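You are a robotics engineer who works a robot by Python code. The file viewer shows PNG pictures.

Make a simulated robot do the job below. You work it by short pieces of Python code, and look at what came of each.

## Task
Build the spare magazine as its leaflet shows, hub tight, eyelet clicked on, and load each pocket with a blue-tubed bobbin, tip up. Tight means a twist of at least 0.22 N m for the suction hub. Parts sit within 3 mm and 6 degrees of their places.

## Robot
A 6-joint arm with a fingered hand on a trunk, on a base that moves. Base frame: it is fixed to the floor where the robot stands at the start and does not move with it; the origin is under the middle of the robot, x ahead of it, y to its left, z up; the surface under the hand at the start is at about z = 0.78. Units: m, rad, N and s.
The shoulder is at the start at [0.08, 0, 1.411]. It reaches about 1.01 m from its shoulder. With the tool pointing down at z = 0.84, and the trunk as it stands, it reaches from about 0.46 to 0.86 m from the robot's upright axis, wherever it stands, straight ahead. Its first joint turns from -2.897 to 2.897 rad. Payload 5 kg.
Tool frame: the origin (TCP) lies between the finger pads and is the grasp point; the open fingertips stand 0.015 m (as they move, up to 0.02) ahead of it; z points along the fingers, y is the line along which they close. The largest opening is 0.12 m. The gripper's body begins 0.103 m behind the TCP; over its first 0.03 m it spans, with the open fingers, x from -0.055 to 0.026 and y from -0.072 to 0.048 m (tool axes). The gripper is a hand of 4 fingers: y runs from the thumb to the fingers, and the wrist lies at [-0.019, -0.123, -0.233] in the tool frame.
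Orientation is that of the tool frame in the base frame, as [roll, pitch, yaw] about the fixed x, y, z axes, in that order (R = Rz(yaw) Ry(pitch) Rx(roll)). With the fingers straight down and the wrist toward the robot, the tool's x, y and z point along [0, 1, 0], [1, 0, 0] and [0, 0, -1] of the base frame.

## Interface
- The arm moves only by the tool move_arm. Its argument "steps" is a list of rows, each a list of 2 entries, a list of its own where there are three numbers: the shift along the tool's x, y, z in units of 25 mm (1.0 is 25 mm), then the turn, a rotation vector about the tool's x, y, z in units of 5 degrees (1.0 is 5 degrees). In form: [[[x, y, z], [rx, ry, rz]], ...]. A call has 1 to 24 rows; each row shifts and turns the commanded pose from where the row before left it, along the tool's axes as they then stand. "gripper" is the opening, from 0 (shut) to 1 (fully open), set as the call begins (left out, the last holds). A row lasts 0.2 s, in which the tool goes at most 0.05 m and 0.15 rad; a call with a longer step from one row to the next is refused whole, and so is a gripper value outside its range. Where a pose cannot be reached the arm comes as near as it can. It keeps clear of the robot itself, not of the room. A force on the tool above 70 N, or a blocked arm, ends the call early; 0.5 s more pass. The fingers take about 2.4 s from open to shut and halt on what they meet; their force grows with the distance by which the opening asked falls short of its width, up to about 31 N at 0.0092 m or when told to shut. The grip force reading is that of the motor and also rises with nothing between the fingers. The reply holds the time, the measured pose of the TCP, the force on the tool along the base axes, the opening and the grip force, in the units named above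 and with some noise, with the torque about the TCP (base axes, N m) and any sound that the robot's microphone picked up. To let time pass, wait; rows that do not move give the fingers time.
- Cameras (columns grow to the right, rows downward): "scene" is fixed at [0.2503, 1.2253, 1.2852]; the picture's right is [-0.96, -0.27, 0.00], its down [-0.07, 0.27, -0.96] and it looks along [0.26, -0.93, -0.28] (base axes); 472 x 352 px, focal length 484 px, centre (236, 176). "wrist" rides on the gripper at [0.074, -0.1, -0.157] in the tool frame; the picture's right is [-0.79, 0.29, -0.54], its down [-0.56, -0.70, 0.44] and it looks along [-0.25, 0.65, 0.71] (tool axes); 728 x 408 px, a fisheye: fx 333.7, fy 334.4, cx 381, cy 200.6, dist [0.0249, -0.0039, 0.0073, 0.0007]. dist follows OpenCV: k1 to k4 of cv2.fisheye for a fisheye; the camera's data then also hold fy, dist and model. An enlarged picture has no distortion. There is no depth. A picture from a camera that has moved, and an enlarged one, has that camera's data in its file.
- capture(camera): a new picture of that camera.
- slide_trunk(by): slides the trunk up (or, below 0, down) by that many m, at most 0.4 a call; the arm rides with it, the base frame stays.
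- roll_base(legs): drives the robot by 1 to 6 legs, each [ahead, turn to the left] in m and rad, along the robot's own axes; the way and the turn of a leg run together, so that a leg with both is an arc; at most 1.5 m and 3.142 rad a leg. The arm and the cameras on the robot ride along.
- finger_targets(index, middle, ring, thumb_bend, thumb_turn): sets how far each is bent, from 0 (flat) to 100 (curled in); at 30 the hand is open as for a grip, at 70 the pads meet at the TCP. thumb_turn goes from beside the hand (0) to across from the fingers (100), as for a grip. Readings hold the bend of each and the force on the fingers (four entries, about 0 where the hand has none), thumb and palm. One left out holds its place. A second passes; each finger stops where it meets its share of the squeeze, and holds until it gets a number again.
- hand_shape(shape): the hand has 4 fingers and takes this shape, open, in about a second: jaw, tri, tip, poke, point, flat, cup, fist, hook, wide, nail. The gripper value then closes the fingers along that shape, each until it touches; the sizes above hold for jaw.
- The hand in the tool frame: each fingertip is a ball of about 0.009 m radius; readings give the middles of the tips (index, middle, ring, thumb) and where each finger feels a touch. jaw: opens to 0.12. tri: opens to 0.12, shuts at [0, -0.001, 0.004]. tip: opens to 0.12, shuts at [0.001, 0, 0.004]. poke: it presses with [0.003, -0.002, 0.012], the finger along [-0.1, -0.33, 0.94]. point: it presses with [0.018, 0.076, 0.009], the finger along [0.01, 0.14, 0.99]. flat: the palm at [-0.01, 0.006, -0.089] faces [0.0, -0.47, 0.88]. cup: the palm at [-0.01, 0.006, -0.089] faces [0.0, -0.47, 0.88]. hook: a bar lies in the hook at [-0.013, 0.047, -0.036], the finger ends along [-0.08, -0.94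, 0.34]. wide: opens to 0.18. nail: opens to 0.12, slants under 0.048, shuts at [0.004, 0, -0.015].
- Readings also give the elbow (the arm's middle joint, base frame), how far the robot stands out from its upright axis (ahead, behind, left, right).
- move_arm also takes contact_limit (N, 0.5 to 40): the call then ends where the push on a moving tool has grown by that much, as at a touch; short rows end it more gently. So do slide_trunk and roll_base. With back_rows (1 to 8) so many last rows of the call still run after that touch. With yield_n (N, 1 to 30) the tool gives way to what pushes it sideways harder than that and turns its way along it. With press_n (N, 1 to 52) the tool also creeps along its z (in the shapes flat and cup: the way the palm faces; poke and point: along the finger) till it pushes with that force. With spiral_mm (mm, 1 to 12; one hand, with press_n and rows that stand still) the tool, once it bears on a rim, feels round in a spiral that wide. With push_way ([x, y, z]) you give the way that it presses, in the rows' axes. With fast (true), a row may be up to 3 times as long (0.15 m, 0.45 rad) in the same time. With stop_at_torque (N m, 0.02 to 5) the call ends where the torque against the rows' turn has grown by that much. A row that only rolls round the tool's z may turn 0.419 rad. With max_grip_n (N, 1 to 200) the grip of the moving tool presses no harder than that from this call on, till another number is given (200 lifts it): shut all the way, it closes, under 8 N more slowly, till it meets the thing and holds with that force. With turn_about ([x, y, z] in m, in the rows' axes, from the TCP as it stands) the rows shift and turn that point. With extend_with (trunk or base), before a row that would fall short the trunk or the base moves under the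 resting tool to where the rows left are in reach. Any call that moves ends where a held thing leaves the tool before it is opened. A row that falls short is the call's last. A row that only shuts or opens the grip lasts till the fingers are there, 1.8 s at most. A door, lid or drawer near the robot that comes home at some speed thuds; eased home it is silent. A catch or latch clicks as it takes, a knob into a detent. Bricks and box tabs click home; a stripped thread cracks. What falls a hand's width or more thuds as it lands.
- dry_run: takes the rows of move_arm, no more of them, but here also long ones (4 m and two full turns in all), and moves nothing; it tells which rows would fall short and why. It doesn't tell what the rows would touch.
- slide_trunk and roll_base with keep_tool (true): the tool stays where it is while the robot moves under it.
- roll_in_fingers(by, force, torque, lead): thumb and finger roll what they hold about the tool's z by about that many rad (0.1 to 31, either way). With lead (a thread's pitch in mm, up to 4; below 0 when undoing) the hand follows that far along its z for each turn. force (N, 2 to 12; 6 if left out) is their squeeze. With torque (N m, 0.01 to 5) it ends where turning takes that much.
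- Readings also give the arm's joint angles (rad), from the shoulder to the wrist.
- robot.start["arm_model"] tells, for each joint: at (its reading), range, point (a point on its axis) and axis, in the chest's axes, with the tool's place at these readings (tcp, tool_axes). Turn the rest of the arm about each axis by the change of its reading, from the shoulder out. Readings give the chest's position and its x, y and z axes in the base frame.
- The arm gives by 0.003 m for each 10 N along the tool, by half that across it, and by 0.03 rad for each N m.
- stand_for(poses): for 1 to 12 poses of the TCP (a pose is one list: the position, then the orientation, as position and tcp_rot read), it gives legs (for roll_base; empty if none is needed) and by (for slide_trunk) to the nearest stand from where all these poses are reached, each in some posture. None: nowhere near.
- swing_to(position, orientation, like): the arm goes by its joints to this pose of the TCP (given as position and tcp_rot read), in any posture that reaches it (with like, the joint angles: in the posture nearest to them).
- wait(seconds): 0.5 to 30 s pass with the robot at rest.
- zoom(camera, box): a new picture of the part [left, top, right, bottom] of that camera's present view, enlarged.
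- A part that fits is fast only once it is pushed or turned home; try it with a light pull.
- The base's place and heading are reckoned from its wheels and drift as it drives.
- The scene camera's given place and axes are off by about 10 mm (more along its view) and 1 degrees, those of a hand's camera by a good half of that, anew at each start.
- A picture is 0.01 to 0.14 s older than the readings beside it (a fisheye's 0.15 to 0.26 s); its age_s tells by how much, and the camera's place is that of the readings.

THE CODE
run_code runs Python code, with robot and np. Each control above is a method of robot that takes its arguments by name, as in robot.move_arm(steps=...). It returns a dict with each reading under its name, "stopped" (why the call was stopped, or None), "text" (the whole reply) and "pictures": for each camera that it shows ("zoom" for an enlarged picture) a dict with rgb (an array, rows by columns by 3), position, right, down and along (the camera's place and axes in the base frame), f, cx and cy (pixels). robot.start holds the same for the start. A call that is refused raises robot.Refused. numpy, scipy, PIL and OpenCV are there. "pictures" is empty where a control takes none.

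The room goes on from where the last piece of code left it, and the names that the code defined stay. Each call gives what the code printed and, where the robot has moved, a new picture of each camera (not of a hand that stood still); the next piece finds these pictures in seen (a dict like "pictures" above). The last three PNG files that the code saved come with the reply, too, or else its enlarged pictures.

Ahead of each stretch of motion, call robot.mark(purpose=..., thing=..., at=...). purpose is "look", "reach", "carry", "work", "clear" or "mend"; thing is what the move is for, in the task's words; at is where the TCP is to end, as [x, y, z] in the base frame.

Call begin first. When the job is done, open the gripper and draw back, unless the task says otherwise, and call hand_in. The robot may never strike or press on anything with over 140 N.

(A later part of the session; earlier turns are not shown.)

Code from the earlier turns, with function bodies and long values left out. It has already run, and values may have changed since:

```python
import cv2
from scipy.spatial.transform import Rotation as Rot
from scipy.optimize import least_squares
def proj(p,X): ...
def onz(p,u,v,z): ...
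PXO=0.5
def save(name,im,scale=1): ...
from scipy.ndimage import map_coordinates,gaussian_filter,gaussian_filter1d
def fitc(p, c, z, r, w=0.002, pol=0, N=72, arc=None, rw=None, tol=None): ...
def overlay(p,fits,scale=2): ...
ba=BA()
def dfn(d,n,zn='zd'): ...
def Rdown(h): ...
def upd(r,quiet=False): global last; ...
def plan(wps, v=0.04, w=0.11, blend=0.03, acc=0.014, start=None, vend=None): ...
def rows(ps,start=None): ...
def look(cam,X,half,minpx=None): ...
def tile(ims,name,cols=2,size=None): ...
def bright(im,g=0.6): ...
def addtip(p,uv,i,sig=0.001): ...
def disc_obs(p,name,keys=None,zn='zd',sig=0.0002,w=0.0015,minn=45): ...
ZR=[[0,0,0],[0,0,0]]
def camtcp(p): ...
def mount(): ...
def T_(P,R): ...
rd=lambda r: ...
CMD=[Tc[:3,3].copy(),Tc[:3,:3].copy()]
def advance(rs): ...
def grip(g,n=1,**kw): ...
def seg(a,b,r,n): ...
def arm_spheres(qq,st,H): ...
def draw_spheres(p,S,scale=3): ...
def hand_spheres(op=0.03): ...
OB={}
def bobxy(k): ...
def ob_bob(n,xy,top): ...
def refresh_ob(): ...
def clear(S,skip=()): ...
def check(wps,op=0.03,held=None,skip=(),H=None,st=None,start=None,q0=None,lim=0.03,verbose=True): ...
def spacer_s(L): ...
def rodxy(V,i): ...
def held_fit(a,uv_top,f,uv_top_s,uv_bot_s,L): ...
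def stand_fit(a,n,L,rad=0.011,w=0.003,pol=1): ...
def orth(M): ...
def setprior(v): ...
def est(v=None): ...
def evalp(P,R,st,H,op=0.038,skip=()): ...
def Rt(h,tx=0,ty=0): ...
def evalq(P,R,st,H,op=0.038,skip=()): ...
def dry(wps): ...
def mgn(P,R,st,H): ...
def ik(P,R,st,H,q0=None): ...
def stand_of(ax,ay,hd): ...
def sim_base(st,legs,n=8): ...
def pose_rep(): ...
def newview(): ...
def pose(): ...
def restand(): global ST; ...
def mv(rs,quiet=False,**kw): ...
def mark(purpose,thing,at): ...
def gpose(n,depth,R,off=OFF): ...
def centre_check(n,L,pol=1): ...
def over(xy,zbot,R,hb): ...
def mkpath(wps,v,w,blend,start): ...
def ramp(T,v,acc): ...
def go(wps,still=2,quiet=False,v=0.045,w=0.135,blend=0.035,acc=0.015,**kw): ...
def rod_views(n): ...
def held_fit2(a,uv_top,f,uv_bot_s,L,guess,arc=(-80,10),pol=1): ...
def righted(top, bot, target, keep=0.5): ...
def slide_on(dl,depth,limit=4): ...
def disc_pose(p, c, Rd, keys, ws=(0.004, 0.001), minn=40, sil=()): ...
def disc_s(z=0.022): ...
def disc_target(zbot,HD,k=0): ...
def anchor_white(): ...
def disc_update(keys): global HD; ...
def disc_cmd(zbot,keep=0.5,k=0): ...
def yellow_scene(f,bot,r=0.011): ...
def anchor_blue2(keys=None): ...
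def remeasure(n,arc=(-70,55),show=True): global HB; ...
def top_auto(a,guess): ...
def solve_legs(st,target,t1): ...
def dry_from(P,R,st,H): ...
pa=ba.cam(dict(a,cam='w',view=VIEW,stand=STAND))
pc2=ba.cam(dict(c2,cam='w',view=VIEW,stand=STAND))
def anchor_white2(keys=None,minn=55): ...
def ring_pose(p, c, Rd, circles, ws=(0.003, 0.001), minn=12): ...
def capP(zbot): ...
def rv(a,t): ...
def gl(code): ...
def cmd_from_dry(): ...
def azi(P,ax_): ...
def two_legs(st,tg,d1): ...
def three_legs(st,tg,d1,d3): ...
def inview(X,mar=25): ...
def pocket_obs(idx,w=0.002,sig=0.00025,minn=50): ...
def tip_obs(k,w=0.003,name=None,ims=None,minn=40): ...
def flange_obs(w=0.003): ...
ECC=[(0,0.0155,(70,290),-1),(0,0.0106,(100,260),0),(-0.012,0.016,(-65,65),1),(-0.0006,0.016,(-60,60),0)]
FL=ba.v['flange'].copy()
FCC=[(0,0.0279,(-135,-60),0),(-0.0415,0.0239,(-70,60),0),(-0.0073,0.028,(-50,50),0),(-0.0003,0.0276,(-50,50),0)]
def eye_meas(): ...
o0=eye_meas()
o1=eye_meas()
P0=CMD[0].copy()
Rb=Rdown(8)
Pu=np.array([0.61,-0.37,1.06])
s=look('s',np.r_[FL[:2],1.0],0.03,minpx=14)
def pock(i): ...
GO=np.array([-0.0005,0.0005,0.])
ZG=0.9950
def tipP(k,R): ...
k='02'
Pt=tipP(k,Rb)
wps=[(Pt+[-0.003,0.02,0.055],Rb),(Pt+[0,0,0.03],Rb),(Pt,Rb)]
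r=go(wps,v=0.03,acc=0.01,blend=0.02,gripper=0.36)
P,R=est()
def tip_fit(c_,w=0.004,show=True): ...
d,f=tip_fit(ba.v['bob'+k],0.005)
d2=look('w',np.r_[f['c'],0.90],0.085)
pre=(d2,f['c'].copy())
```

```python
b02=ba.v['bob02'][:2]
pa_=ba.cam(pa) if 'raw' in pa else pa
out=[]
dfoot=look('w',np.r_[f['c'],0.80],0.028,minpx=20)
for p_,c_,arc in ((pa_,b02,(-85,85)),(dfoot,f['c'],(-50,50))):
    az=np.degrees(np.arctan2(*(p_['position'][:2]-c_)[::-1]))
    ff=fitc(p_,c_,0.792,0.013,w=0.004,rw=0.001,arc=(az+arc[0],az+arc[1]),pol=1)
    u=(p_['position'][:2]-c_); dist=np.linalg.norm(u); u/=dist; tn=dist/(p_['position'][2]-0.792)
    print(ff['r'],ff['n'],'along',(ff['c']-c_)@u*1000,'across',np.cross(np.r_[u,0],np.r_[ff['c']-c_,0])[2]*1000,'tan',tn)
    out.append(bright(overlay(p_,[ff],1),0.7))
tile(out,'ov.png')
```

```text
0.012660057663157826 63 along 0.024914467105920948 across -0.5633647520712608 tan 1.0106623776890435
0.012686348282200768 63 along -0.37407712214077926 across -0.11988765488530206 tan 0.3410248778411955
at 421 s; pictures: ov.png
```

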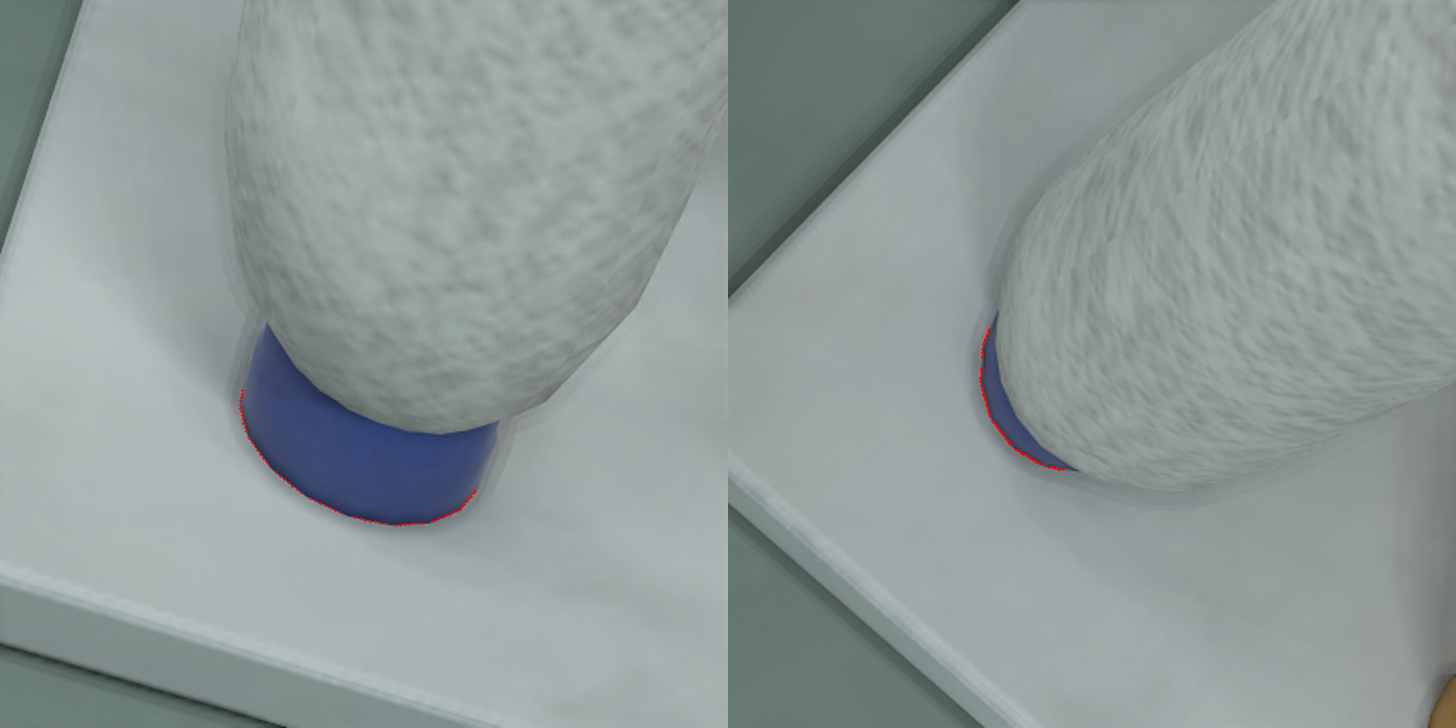

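```python
def centre_and_close(o,force=10,n=5):
    sh=np.r_[o[0]-GO[0],o[1]-GO[1],-(o[2]+0.007)*-1*0+ (0.007+o[2])]
    return mv([[list(sh/0.025),[0,0,0]]]+[ZR]*n,gripper=0.0,max_grip_n=force)
def foot_fit(c_,w=0.004,arc=45):
    d=look('w',c_+[0,0,0.008],0.03,minpx=20); az=np.degrees(np.arctan2(*(d['position'][:2]-c_[:2])[::-1]))
    f=fitc(d,c_[:2],c_[2],0.0127,w=w,rw=0.0002,arc=(az-arc,az+arc),pol=1)
    if f is None: return d,None
    E=np.array([onz(d,u,v,c_[2])[:2] for u,v in f['uv']]); f['c']=least_squares(lambda x:(np.linalg.norm(E-x,axis=1)-0.0127)*1e4,f['c'],loss='cauchy',x_scale=1e-3).x
    return d,f
o=R.T@(np.r_[f['c'],f['z']]-P); print(o)
r=centre_and_close(o); print(r['fingertips'],r['finger forces'])
newview(); P,R=est()
d,f=tip_fit(ba.v['bob'+k],0.004); d2,f2=foot_fit(np.r_[b02,0.792])
T_=R.T@(np.r_[f['c'],1.002]-P); B_=R.T@(np.r_[f2['c'],0.792]-P); print('tip',T_*1000,'foot',B_*1000,f['c'],f2['c'])
tile([bright(overlay(d,[f],1),0.7),bright(overlay(d2,[f2],1),0.8)],'ov.png')
```

```text
[ 0.0007  0.0034 -0.0056]
t 423.0 pos [ 0.6217 -0.5475  0.9944] head 6.72 tilt [ 0.12 -0.08] F [0.2, 0.4, -0.2] T [0.0, 0.0, 0.0] w 0.0107 g 6.6 H 1.5566 STOP: None
    mean force: [-0.1, -0.02, -0.21] | touch: [[0.0052, 0.0073, 0.005], -, -, [0.0, -0.0079, 0.0038]] | joints allow a turn about the tool's z of: [2.618, -2.094]
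    true pos [ 0.6352 -0.5312  0.9944] read-cmd mm [-2.1 -0.2  0.8] rot [ 0.13 -0.07  0.11]
[[0.0115, 0.0134, 0.0054], [-0.0108, 0.0146, 0.0048], [-0.0333, -0.0079, -0.0658], [-0.0003, -0.017, 0.0038]] [0.9, 0.1, 0.0, 0.0, 1.3, 0.0]
tip [-1.0434  1.3633 -7.1874] foot [ -1.5139  -0.3609 202.8091] [ 0.6368 -0.5324] [ 0.6355 -0.5326]
at 423 s; pictures: scene, wrist, ov.png
```

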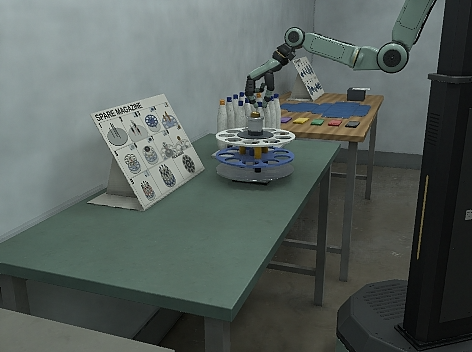

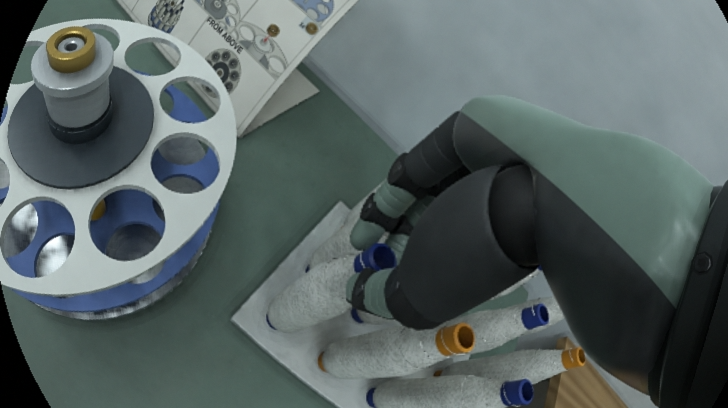

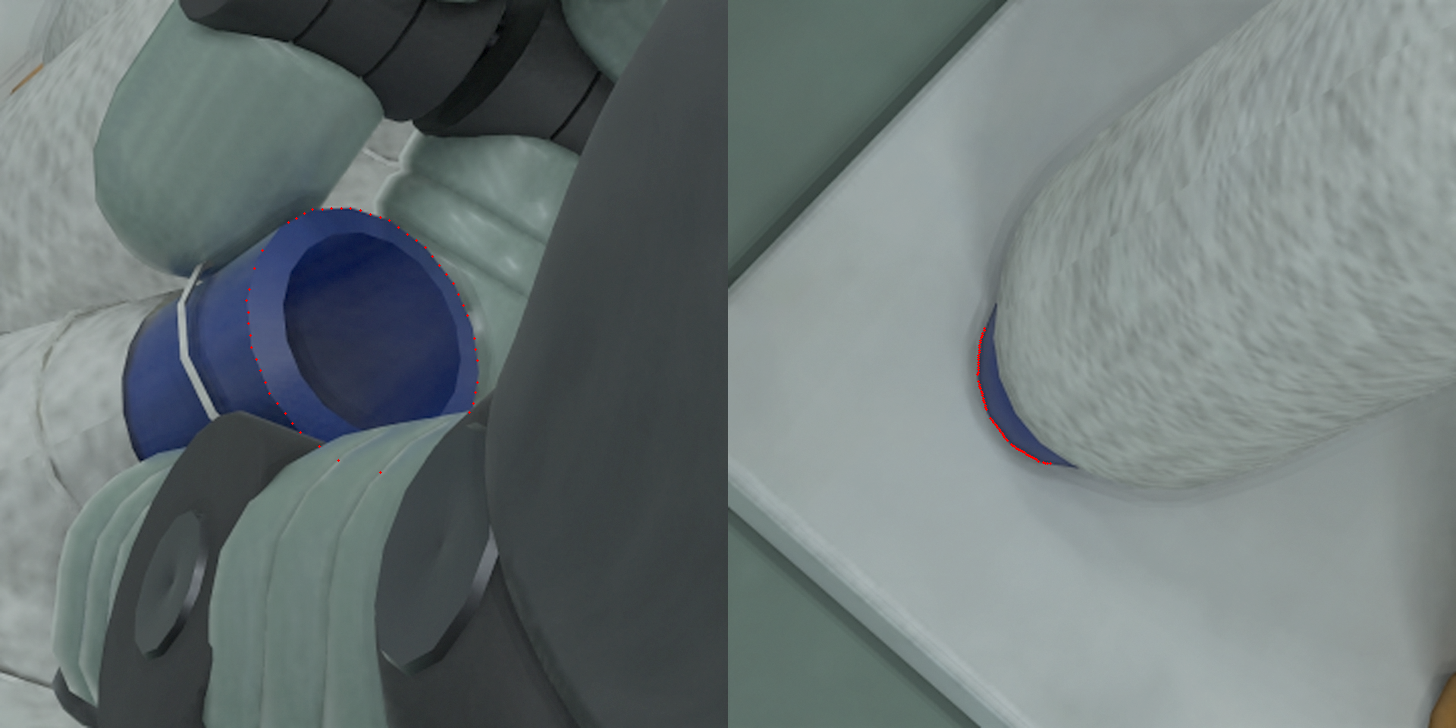

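```python
ZC=1.150
i=2; mark('carry','blue-tubed bobbin',np.r_[pock(i),1.02])
P0=CMD[0].copy(); rs=rows(plan([(np.r_[P0[:2],ZC],None)],v=0.025,acc=0.006,start=(CMD[0],CMD[1])),(CMD[0].copy(),CMD[1].copy())); print(len(rs))
r=mv([ZR]*2+rs+[ZR]*2); print(r['fingertips'],r['finger forces'])
newview(); P,R=est()
d,f=tip_fit(P+R@T_,0.003); d2,f2=foot_fit(P+R@B_,w=0.008)
print('tip',R.T@(np.r_[f['c'],f['z']]-P)*1000,'foot',R.T@(np.r_[f2['c'],f2['z']]-P)*1000,f2['n'],f2['r'])
tile([bright(overlay(d,[f],1),0.7),bright(overlay(d2,[f2],1),0.8)],'ov.png')
s=look('s',np.r_[b02,1.0],0.17); save('b.png',bright(s['rgb'],0.8),2)
```

```text
11
t 426.1 pos [ 0.6229 -0.5467  1.1512] head 6.72 tilt [ 0.12 -0.08] F [0.3, -0.8, -0.6] T [0.0, -0.01, 0.02] w 0.0093 g 9.4 H 1.5566 STOP: None
    mean force: [-0.42, -0.04, -1.47] | touch: [[0.0058, 0.0095, 0.0051], [-0.0063, 0.0093, 0.0086], -, [0.0011, -0.0061, 0.0039]] | joints allow a turn about the tool's z of: [1.396, -1.222]
    true pos [ 0.6364 -0.5304  1.1512] read-cmd mm [-0.9  0.6  1.2] rot [ 0.13 -0.07  0.11]
[[0.0115, 0.0134, 0.0054], [-0.012, 0.015, 0.0046], [-0.0332, -0.0058, -0.0761], [0.0004, -0.014, 0.0035]] [3.3, 4.3, 0.0, 0.0, 8.2, 0.0]
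tip [-0.8875  2.7434 -7.1851] foot [  5.6955  -6.7849 202.8172] 36 0.011281324723001057
at 426 s; pictures: scene, wrist, ov.png, b.png
```

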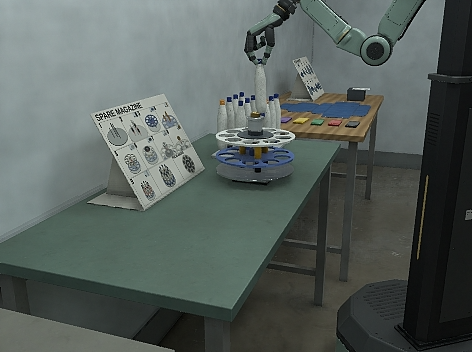

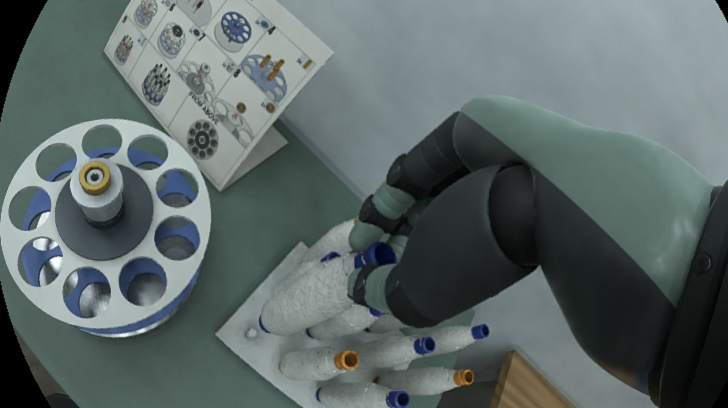

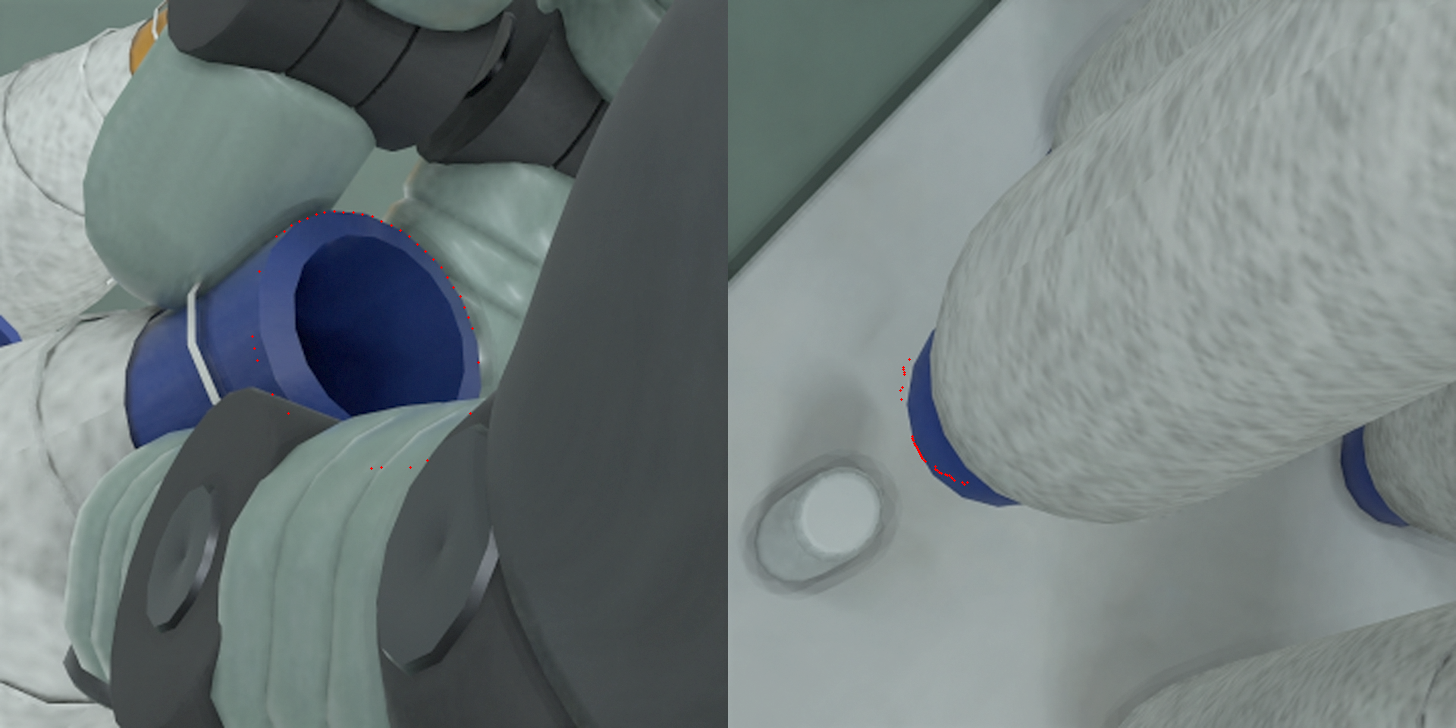

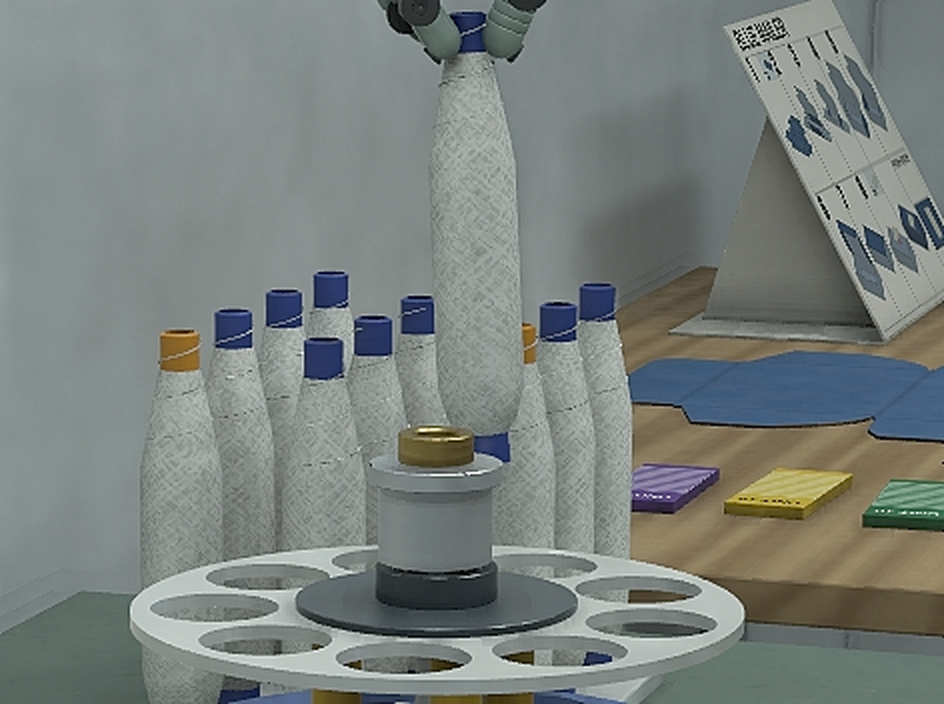

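```python
sA=look('s',P+[0,0,-0.045],0.06); sB=look('s',P+[0,0,-0.155],0.06)
tile([cv2.resize(bright(x['rgb'],0.8),None,fx=2,fy=2,interpolation=cv2.INTER_CUBIC) for x in (sA,sB)],'b.png')
print(sA['f'],sB['f'],np.linalg.norm(sA['position']-P))
from scipy.spatial import ConvexHull
PROF=np.array([[0.014,0.0140],[0.020,0.0172],[0.028,0.0198],[0.040,0.0215],[0.06,0.0218],[0.135,0.0215],[0.155,0.0185],[0.192,0.0108]])
def axes_of(T,B):
    a=(T-B)/np.linalg.norm(T-B); x=np.cross([0,1,0],a); x/=np.linalg.norm(x); return a,x,np.cross(a,x)
def hull(p,T,B,prof,N=72):
    a,x,y=axes_of(T,B); t=np.linspace(0,2*np.pi,N,endpoint=False)
    X=np.concatenate([B+z*a+r*(np.cos(t)[:,None]*x+np.sin(t)[:,None]*y) for z,r in prof]); zs=np.repeat(prof[:,0],N)
    u=proj(p,X); h=ConvexHull(u).vertices; return u[h],X[h],zs[h]
def draw_bob(p,T,B,im=None):
    im=bright(p['rgb'],0.8).copy() if im is None else im
    for prof,col in ((PROF,(255,0,0)),(np.array([[0,0.0127],[0.014,0.0125]]),(255,255,0))):
        u,_,_=hull(p,T,B,prof)
        for i in range(len(u)):
            a,b=u[i],u[(i+1)%len(u)]
            for s_ in np.arange(0,1,7/max(np.linalg.norm(b-a),7)): q=a+s_*(b-a); cv2.circle(im,(int(round(q[0])),int(round(q[1]))),1,col,-1)
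    return im
c02=pre[1]
tile([draw_bob(pa_,np.r_[b02+[0,-0.0005],1.002],np.r_[b02+[0,-0.0005],0.792]),draw_bob(dfoot,np.r_[c02,1.002],np.r_[c02,0.792]),draw_bob(pre[0],np.r_[c02,1.002],np.r_[c02,0.792]),draw_bob(ba.cam(pc2) if 'raw' in pc2 else pc2,ba.v['bob32'],ba.v['bob32']-[0,0,0.21])],'ov.png')
```

```text
2836.9 2817.8 1.7898199491549234
at 426 s; pictures: b.png, ov.png
```

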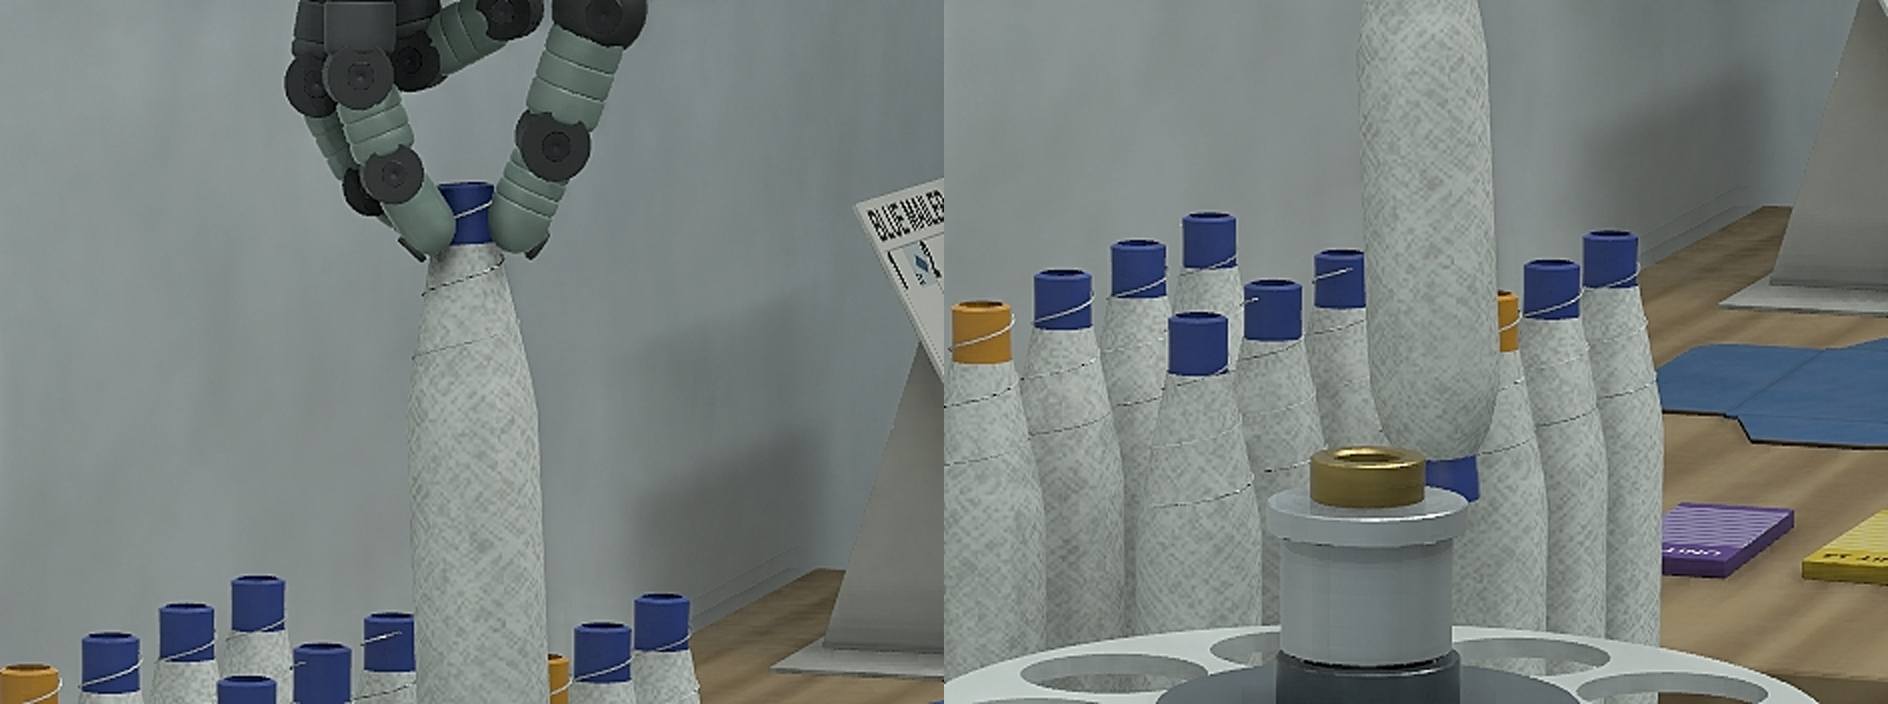

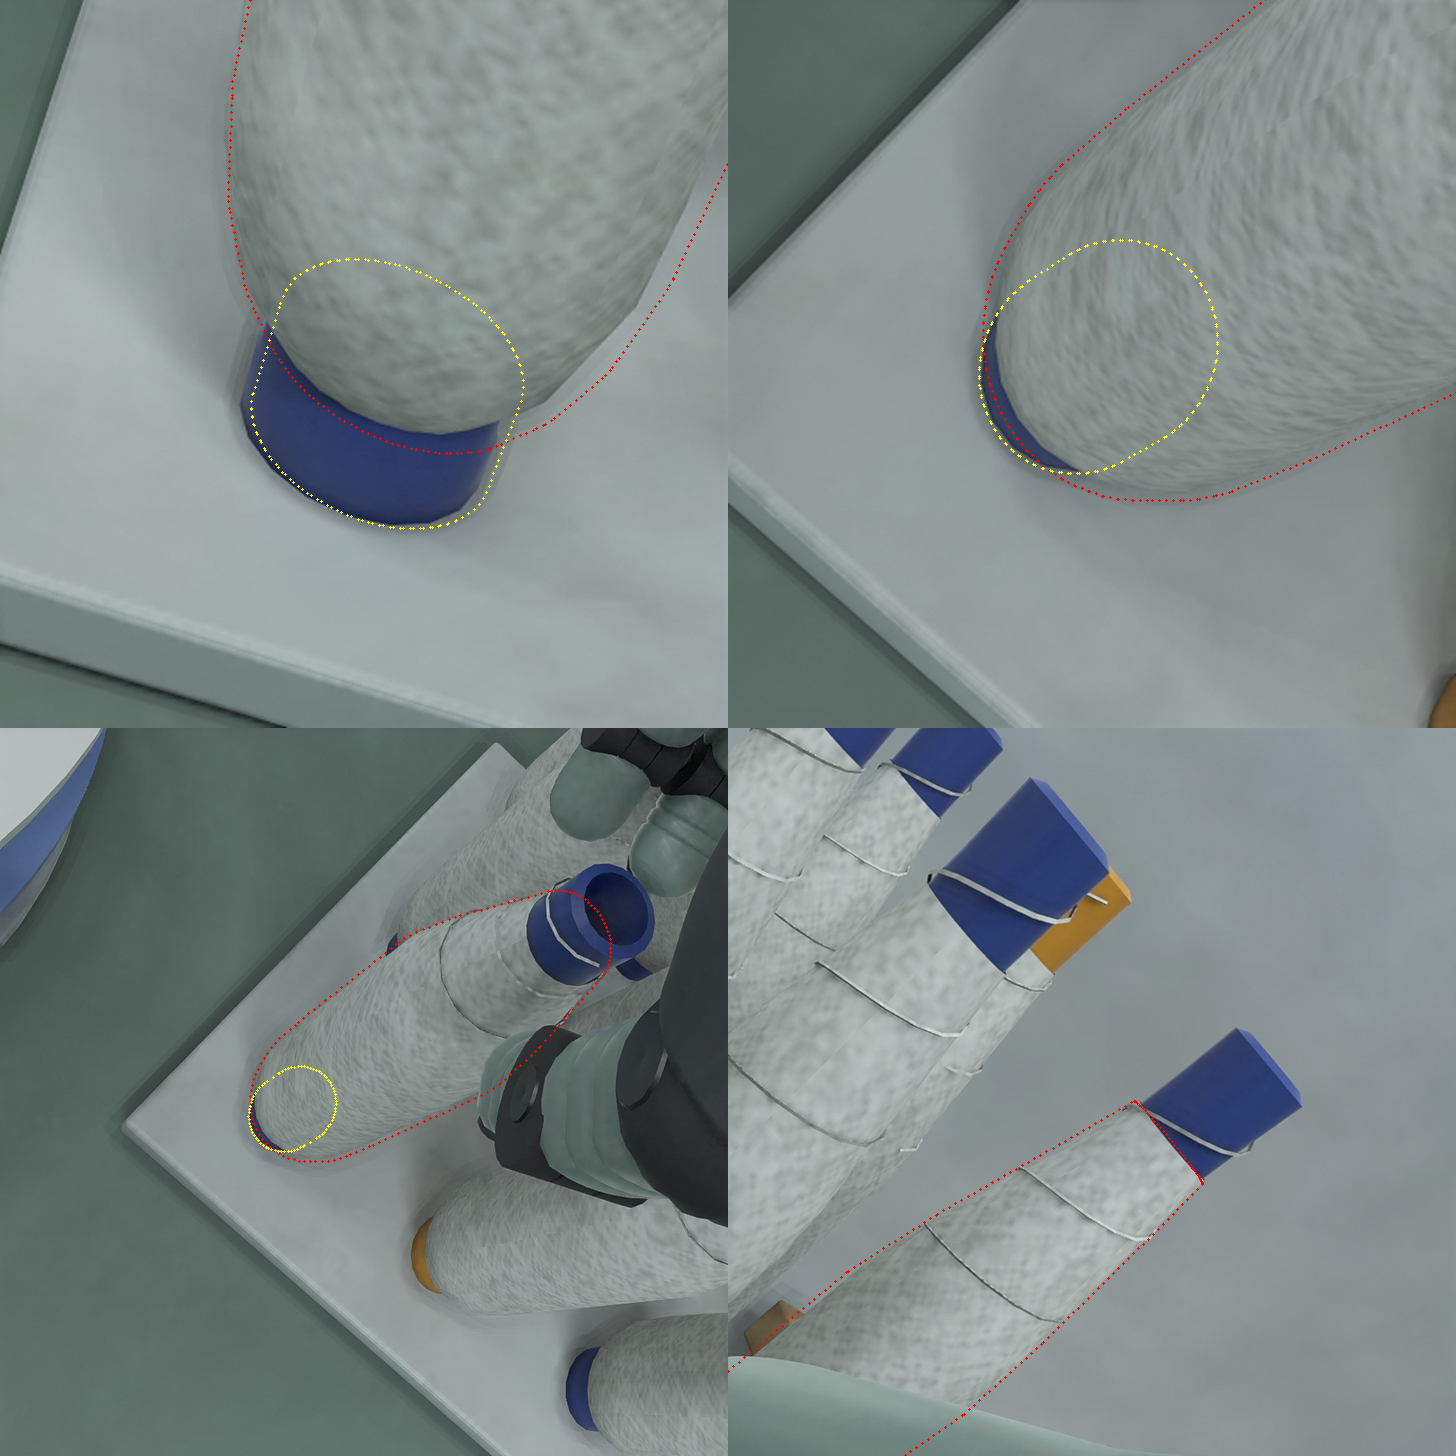

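```python
from scipy.ndimage import gaussian_filter, map_coordinates
from matplotlib.path import Path as _Path
```

```text
Traceback (most recent call last):
  File "code145", line 2, in <module>
    from matplotlib.path import Path as _Path
ModuleNotFoundError: No module named 'matplotlib'
at 426 s; pictures: none, as the robot has not moved
```

```python
from scipy.ndimage import gaussian_filter, map_coordinates
PROF=np.array([[0.014,0.0128],[0.020,0.0158],[0.028,0.0187],[0.042,0.0208],[0.06,0.0209],[0.135,0.0208],[0.155,0.018],[0.192,0.0106]])
FOOT=np.array([[0,0.0127],[0.014,0.0124]])
def resamp(u,X,zs,step):
    U=[];XX=[];Z=[];Nn=[]; n=len(u); seg_=np.roll(u,-1,0)-u; L=np.linalg.norm(seg_,axis=1); S=np.r_[0,np.cumsum(L)]
    s=np.arange(0,S[-1],step); i=np.searchsorted(S,s,side='right')-1; t=((s-S[i])/L[i])[:,None]; j=(i+1)%n
    nr=np.c_[seg_[i,1],-seg_[i,0]]/L[i][:,None]; nr*=np.sign(np.sum(nr*(u[i]-u.mean(0)),1))[:,None]
    return u[i]*(1-t)+u[j]*t,X[i]*(1-t)+X[j]*t,zs[i]*(1-t[:,0])+zs[j]*t[:,0],nr
def sil(p,T,B,zmax=0.10,step=3):
    ub,Xb,zb=hull(p,T,B,PROF); uf,Xf,zf=hull(p,T,B,FOOT); A=resamp(ub,Xb,zb,step); F=resamp(uf,Xf,zf,step)
    cb=ub.astype(np.float32); cf=uf.astype(np.float32)
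    mA=A[2]<zmax; mF=np.array([cv2.pointPolygonTest(cb,(float(a),float(b)),True)<-2 for a,b in F[0]])
    onfoot=np.array([cv2.pointPolygonTest(cf,(float(a),float(b)),True)>2 for a,b in A[0]])
    kind=np.r_[np.where(onfoot[mA],1,0),np.full(mF.sum(),2)]
    return [np.concatenate([a[mA],f[mF]]) for a,f in zip(A,F)]+[kind]
def grads(p):
    if '_G' not in p:
        I=np.log(p['rgb'].astype(float)+12); G=np.stack([gaussian_filter(I[...,c],1.2) for c in range(3)],-1)
        p['_G']=(np.gradient(G,axis=1),np.gradient(G,axis=0))
    return p['_G']
def sil_score(p,T,B,offs):
    u,X,z,nr,kind=sil(p,T,B); fr=(1-z/0.21)[:,None]; gx,gy=grads(p); Hh,Ww=p['rgb'].shape[:2]
    Jx=(proj(p,X+fr*[0.001,0,0])-proj(p,X))/0.001; Jy=(proj(p,X+fr*[0,0.001,0])-proj(p,X))/0.001
    U=u[None]+offs[:,0,None,None]*Jx[None]+offs[:,1,None,None]*Jy[None]-PXO
    ins=(U[...,0]>2)&(U[...,0]<Ww-3)&(U[...,1]>2)&(U[...,1]<Hh-3)
    g=np.stack([map_coordinates(gx[...,c],[U[...,1],U[...,0]],order=1)*nr[None,:,0]+map_coordinates(gy[...,c],[U[...,1],U[...,0]],order=1)*nr[None,:,1] for c in range(3)],-1)*ins[...,None]
    g=gaussian_filter1d(g,2.5,axis=1); m=np.linalg.norm(g,axis=-1)
    m=np.where(kind[None]==1,np.maximum(-g[...,:2].sum(-1),0)/1.4,m)
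    return np.sqrt(np.minimum(m,0.12)).mean(1)
def bob_fit(p,T,B,w=0.016):
    for ww,st in ((w,0.0005),(0.002,0.0002),(0.0006,0.0001)):
        g=np.arange(-ww,ww+1e-9,st); offs=np.stack(np.meshgrid(g,g),-1).reshape(-1,2); sc=sil_score(p,T,B,offs); i=sc.argmax()
        if ww==w: far=np.linalg.norm(offs-offs[i],axis=1)>0.002; q=(sc[i],sc[far].max(),np.median(sc))
        B=B+np.r_[offs[i],0]; B[2]=T[2]-np.sqrt(0.21**2-np.sum((B[:2]-T[:2])**2))
    return B,np.round(q,3)
def draw_sil(p,T,B):
    im=bright(p['rgb'],0.8).copy()
    for q,k_ in zip(*[sil(p,T,B,step=8)[j] for j in(0,4)]): cv2.circle(im,(int(round(q[0]-PXO)),int(round(q[1]-PXO))),1,[(255,0,0),(255,0,255),(255,255,0)][k_],-1)
    return im
print(PXO)
T0=np.r_[c02,1.002]; B0,q0=bob_fit(dfoot,T0,np.r_[c02,0.792]); print((B0-T0)*1000,q0)
T1=P+R@np.array([-0.0009,0.002,-0.0072]); dd=look('w',P+R@np.array([0.003,-0.004,0.17]),0.05); B1,q1=bob_fit(dd,T1,P+R@B_); print(R.T@(B1-P)*1000,q1,B1)
tile([draw_sil(dfoot,T0,B0),draw_sil(dd,T1,B1)],'ov.png')
```

```text
0.5
[   0.5      -0.2    -209.9993] [0.199 0.139 0.056]
[  4.4754  -7.6924 202.5073] [0.228 0.153 0.075] [ 0.6279 -0.5264  0.9483]
at 426 s; pictures: ov.png
```

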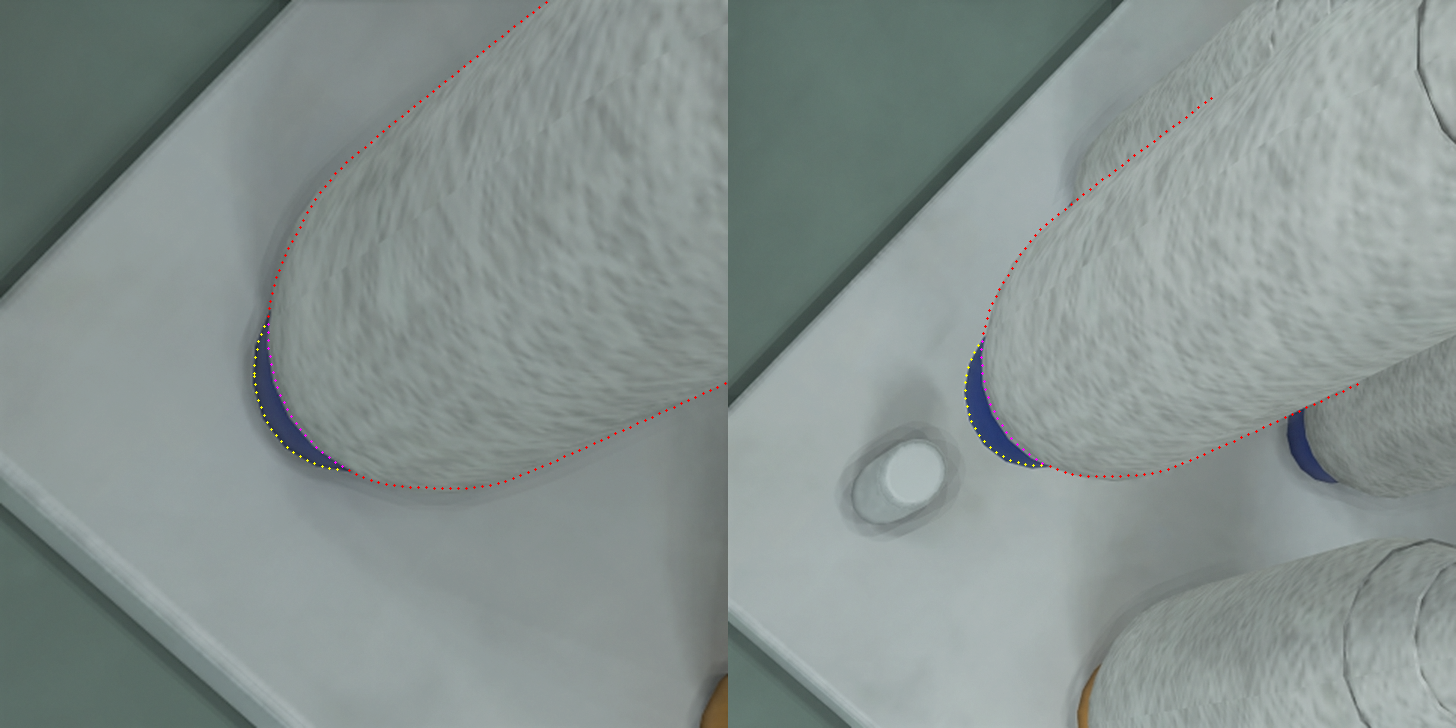

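```python
TB=[R.T@(T1-P),R.T@(B1-P)]
PLACED={}
def bob_s():
    T_,B_=TB; a=(T_-B_)/0.21
    return np.array([np.r_[B_+a*z,r] for z,r in ((0.010,0.0127),(0.025,0.017),(0.042,0.021),(0.06,0.021),(0.08,0.021),(0.1,0.021),(0.12,0.021),(0.135,0.021),(0.155,0.018),(0.175,0.014))])
def upright(R,gain=1.0):
    a=R@(TB[0]-TB[1]); a/=np.linalg.norm(a); return Rot.from_rotvec(np.cross(a,[0,0,1.])*gain).as_matrix()
def anchors():
    n=pocket_obs([i for i in range(9) if i not in PLACED],w=0.003,minn=45); fl=flange_obs()
    t=[i for i in PLACED if tip_obs(None,name='pl%d'%i) is not None]
    import io,contextlib
    with contextlib.redirect_stdout(io.StringIO()): ba.solve(5)
    print('anchors',n,fl is not None,t)
def tip_in_hand(P,R):
    c_=P+R@TB[0]; d=look('w',c_,0.022,minpx=20); az=np.degrees(np.arctan2(*(d['position'][:2]-c_[:2])[::-1]))
    f=fitc(d,c_[:2],c_[2],RIN,w=0.003,rw=0.0002,pol=1,arc=(az-200,az+10))
    if f and f['n']>30 and abs(f['r']-RIN)<0.0005: return np.r_[f['c'],c_[2]],d,f
    print('tip fit failed'); return c_,d,f
def bob_meas(i,w=0.016,anchor=True,show=True):
    newview()
    if anchor: anchors()
    P,R=est(); T,d,f=tip_in_hand(P,R); dd=look('w',P+R@(0.85*TB[1]+0.15*TB[0]),0.055); B,q=bob_fit(dd,T,P+R@TB[1],w)
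    TB[0],TB[1]=R.T@(T-P),R.T@(B-P)
    print('foot off mm',((B[:2]-pock(i))*1000).round(1),'z',B[2].round(4),'tip off',((T[:2]-pock(i))*1000).round(1),'q',q,'in tool',(TB[0]*1000).round(1),(TB[1]*1000).round(1),'err',((P-CMD[0])*1000).round(1))
    if show: tile([draw_sil(dd,T,B),bright(overlay(d,[f],1),0.7)],'ov.png')
    return T,B
dpre=look('w',P+R@TB[0],0.022,minpx=20); fi=fitc(dpre,(P+R@TB[0])[:2],(P+R@TB[0])[2],0.0073,w=0.003,rw=0.0008,pol=1); print(fi['r'],fi['n'],R.T@(np.r_[fi['c'],fi['z']]-P)); RIN=0.0073 if abs(fi['r']-0.0073)>0.0008 else fi['r']
OB.pop('bob02'); i=2
Rn=upright(R)@CMD[1]; ZH=0.944
F=lambda x,y,z=0.950:np.r_[x,y,z]-Rn@TB[1]
wps=[(F(0.535,-0.40),Rn),(F(0.518,-0.29),Rn),(F(0.545,-0.228),Rn),(F(*pock(i),ZH),Rn)]
q,b,e,m_=check(wps,op=0.012,held=bob_s(),lim=0.04)
```

```text
0.007145948124620654 55 [-0.0016  0.0038 -0.0072]
ik err 0.0001 margin 0.29 q_end [-1.62  0.41  0.    1.81 -0.32 -1.59  0.36] {'whitedisc': 12, 'cap2': 21, 'hub2': 30, 'yB': 35, 'rodB': 37}
at 426 s; pictures: 596_zoom.png
```

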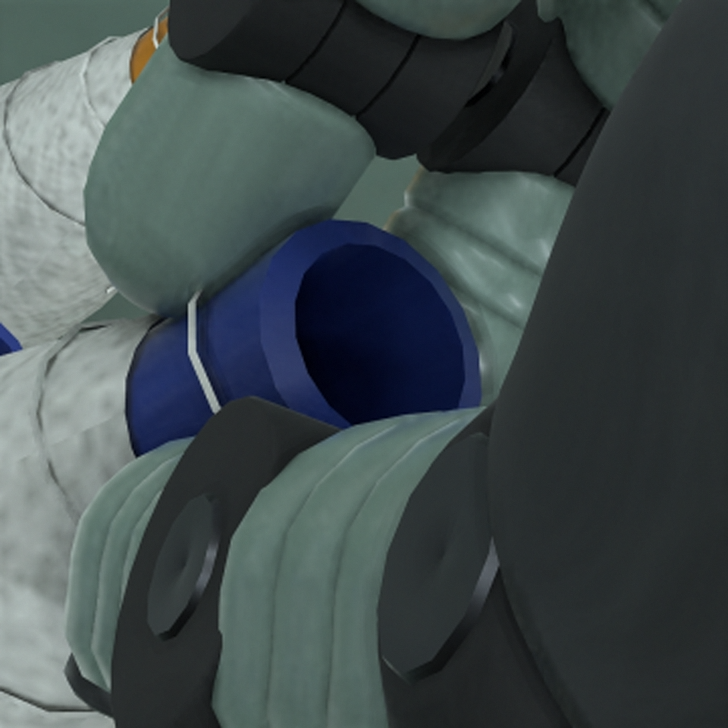

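```python
TB[0]=np.array([-0.0016,0.0038,-0.0072]); Rn=upright(R)@CMD[1]
wps=[(F(0.535,-0.40),Rn),(F(0.515,-0.29),Rn),(F(0.545,-0.226),Rn),(F(*pock(i),ZH),Rn)]
r=go(wps,v=0.035,acc=0.008,blend=0.045,still=3); print(r['fingertips'])
T,B=bob_meas(i)
s=look('s',np.r_[pock(i),1.02],0.14); save('b.png',bright(s['rgb'],0.8),2)
```

```text
t 430.0 pos [ 0.5819 -0.2221  1.1441] head 6.46 tilt [-1.31 -3.24] F [0.3, 0.2, -1.1] T [-0.01, 0.03, -0.01] w 0.009 g 9.8 H 1.5566 STOP: None
    mean force: [0.39, -0.03, -0.91] | touch: [[0.0064, 0.0083, 0.0049], [-0.0075, 0.0098, 0.0071], -, [0.0, -0.0062, 0.0038]] | joints allow a turn about the tool's z of: [1.047, -2.094]
    true pos [ 0.5875 -0.2069  1.1441] read-cmd mm [-0.5  0.3 -2.6] rot [ 0.13  0.01 -0.19]
[[0.0115, 0.0134, 0.0054], [-0.012, 0.015, 0.0046], [-0.0332, -0.0058, -0.0761], [0.0004, -0.014, 0.0035]]
anchors [3, 7, 8] True []
foot off mm [-2.6  2.4] z 0.9426 tip off [ 0.3 -0.2] q [0.291 0.186 0.082] in tool [-1.9  3.8 -7.2] [  7.2 -10.1 202.1] err [ 0.1 -0.3 -1.5]
at 430 s; pictures: scene, wrist, ov.png, b.png
```

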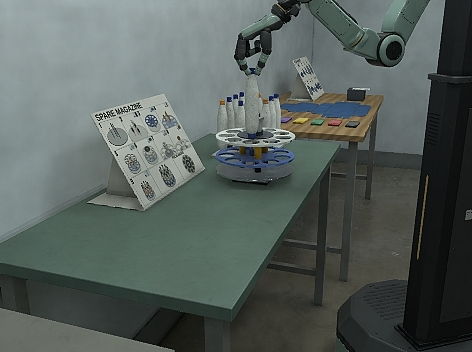

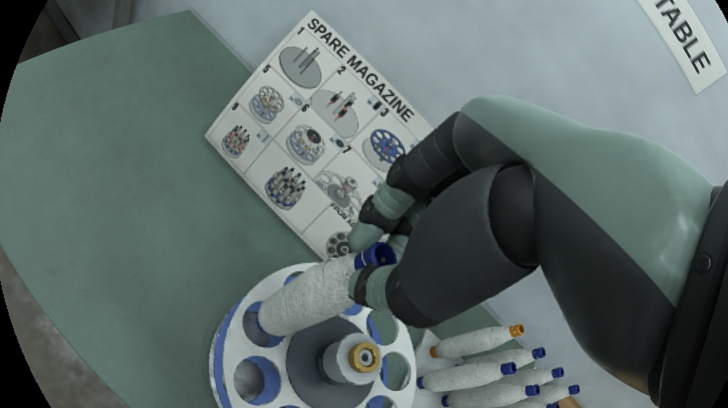

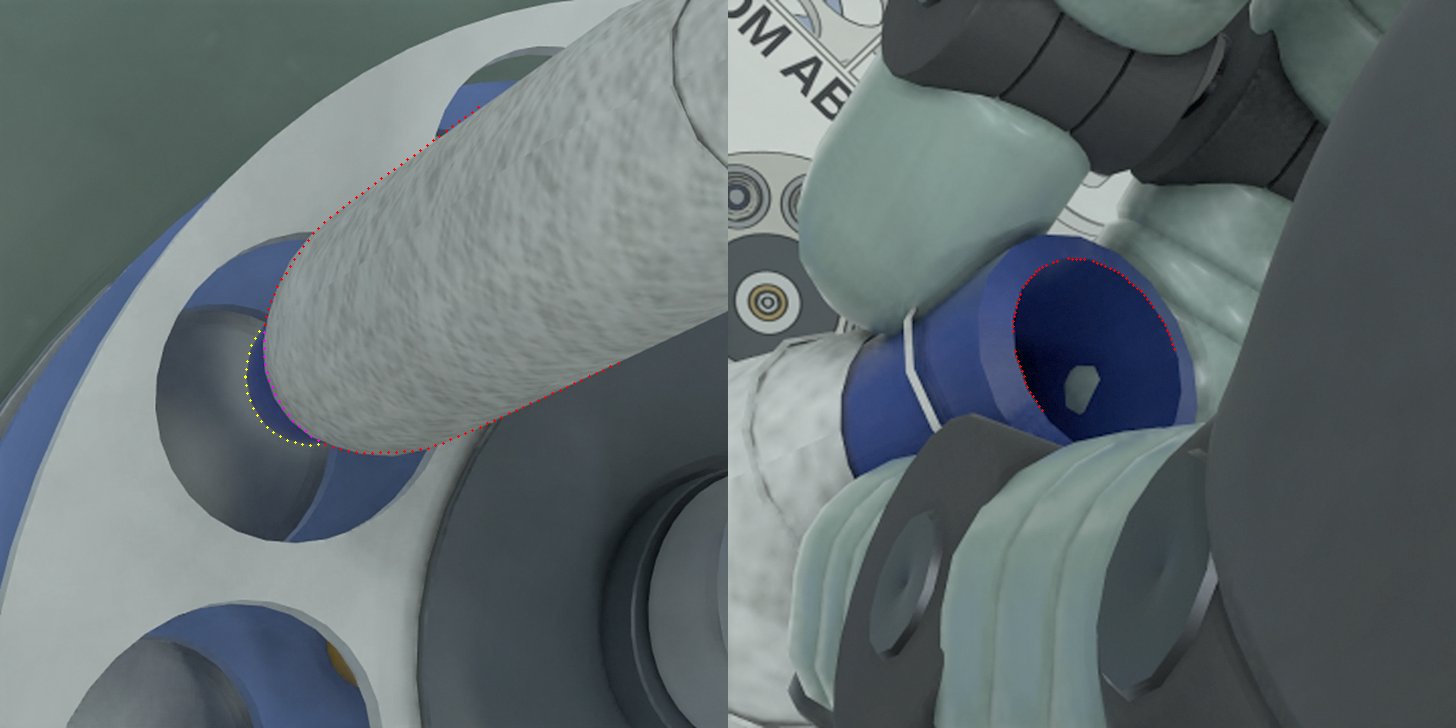

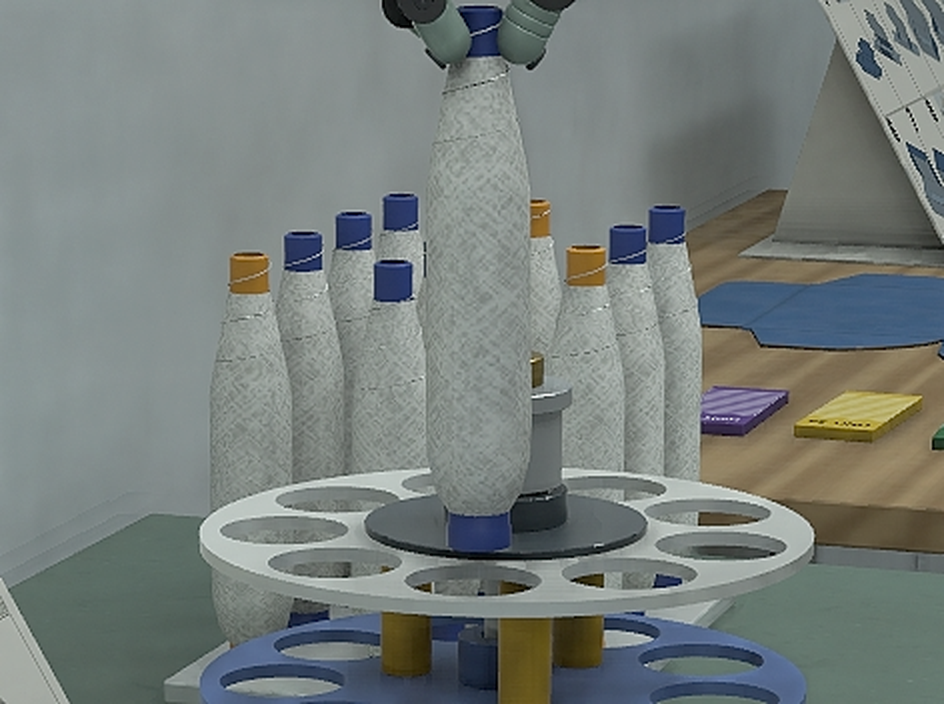

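```python
def bob_cmd(i,zfoot,gain=1.35,keep=0.6):
    P,R=est(); Rf=upright(R,gain); Rn=Rf@R
    return np.r_[pock(i),zfoot+0.21]-Rn@TB[0]-keep*(P-CMD[0]),Rf@CMD[1]
Pc,Rc=bob_cmd(i,0.908)
r=go([(Pc,Rc)],v=0.012,acc=0.004,still=3)
T,B=bob_meas(i,w=0.008)
```

```text
t 431.9 pos [ 0.5831 -0.2242  1.1109] head 6.60 tilt [-2.67 -4.43] F [-0.5, 0.0, -1.6] T [-0.03, -0.02, -0.04] w 0.0091 g 10.0 H 1.5566 STOP: None
    mean force: [-0.5, 0.05, -0.96] | touch: [[0.0062, 0.0078, 0.0051], [-0.0068, 0.01, 0.0076], -, [0.0, -0.0057, 0.0037]] | joints allow a turn about the tool's z of: [1.222, -2.443]
    true pos [ 0.5888 -0.2091  1.1109] read-cmd mm [ 1.  -1.8 -0.5] rot [-0.26 -0.14 -0.15]
anchors [3, 7, 8] True []
foot off mm [ 0.9 -2.7] z 0.9084 tip off [ 0.  -1.3] q [0.292 0.195 0.1  ] in tool [-1.9  3.5 -7.2] [  7.9 -10.6 202.1] err [ 0.4 -1.4 -0.6]
at 432 s; pictures: scene, wrist, ov.png
```

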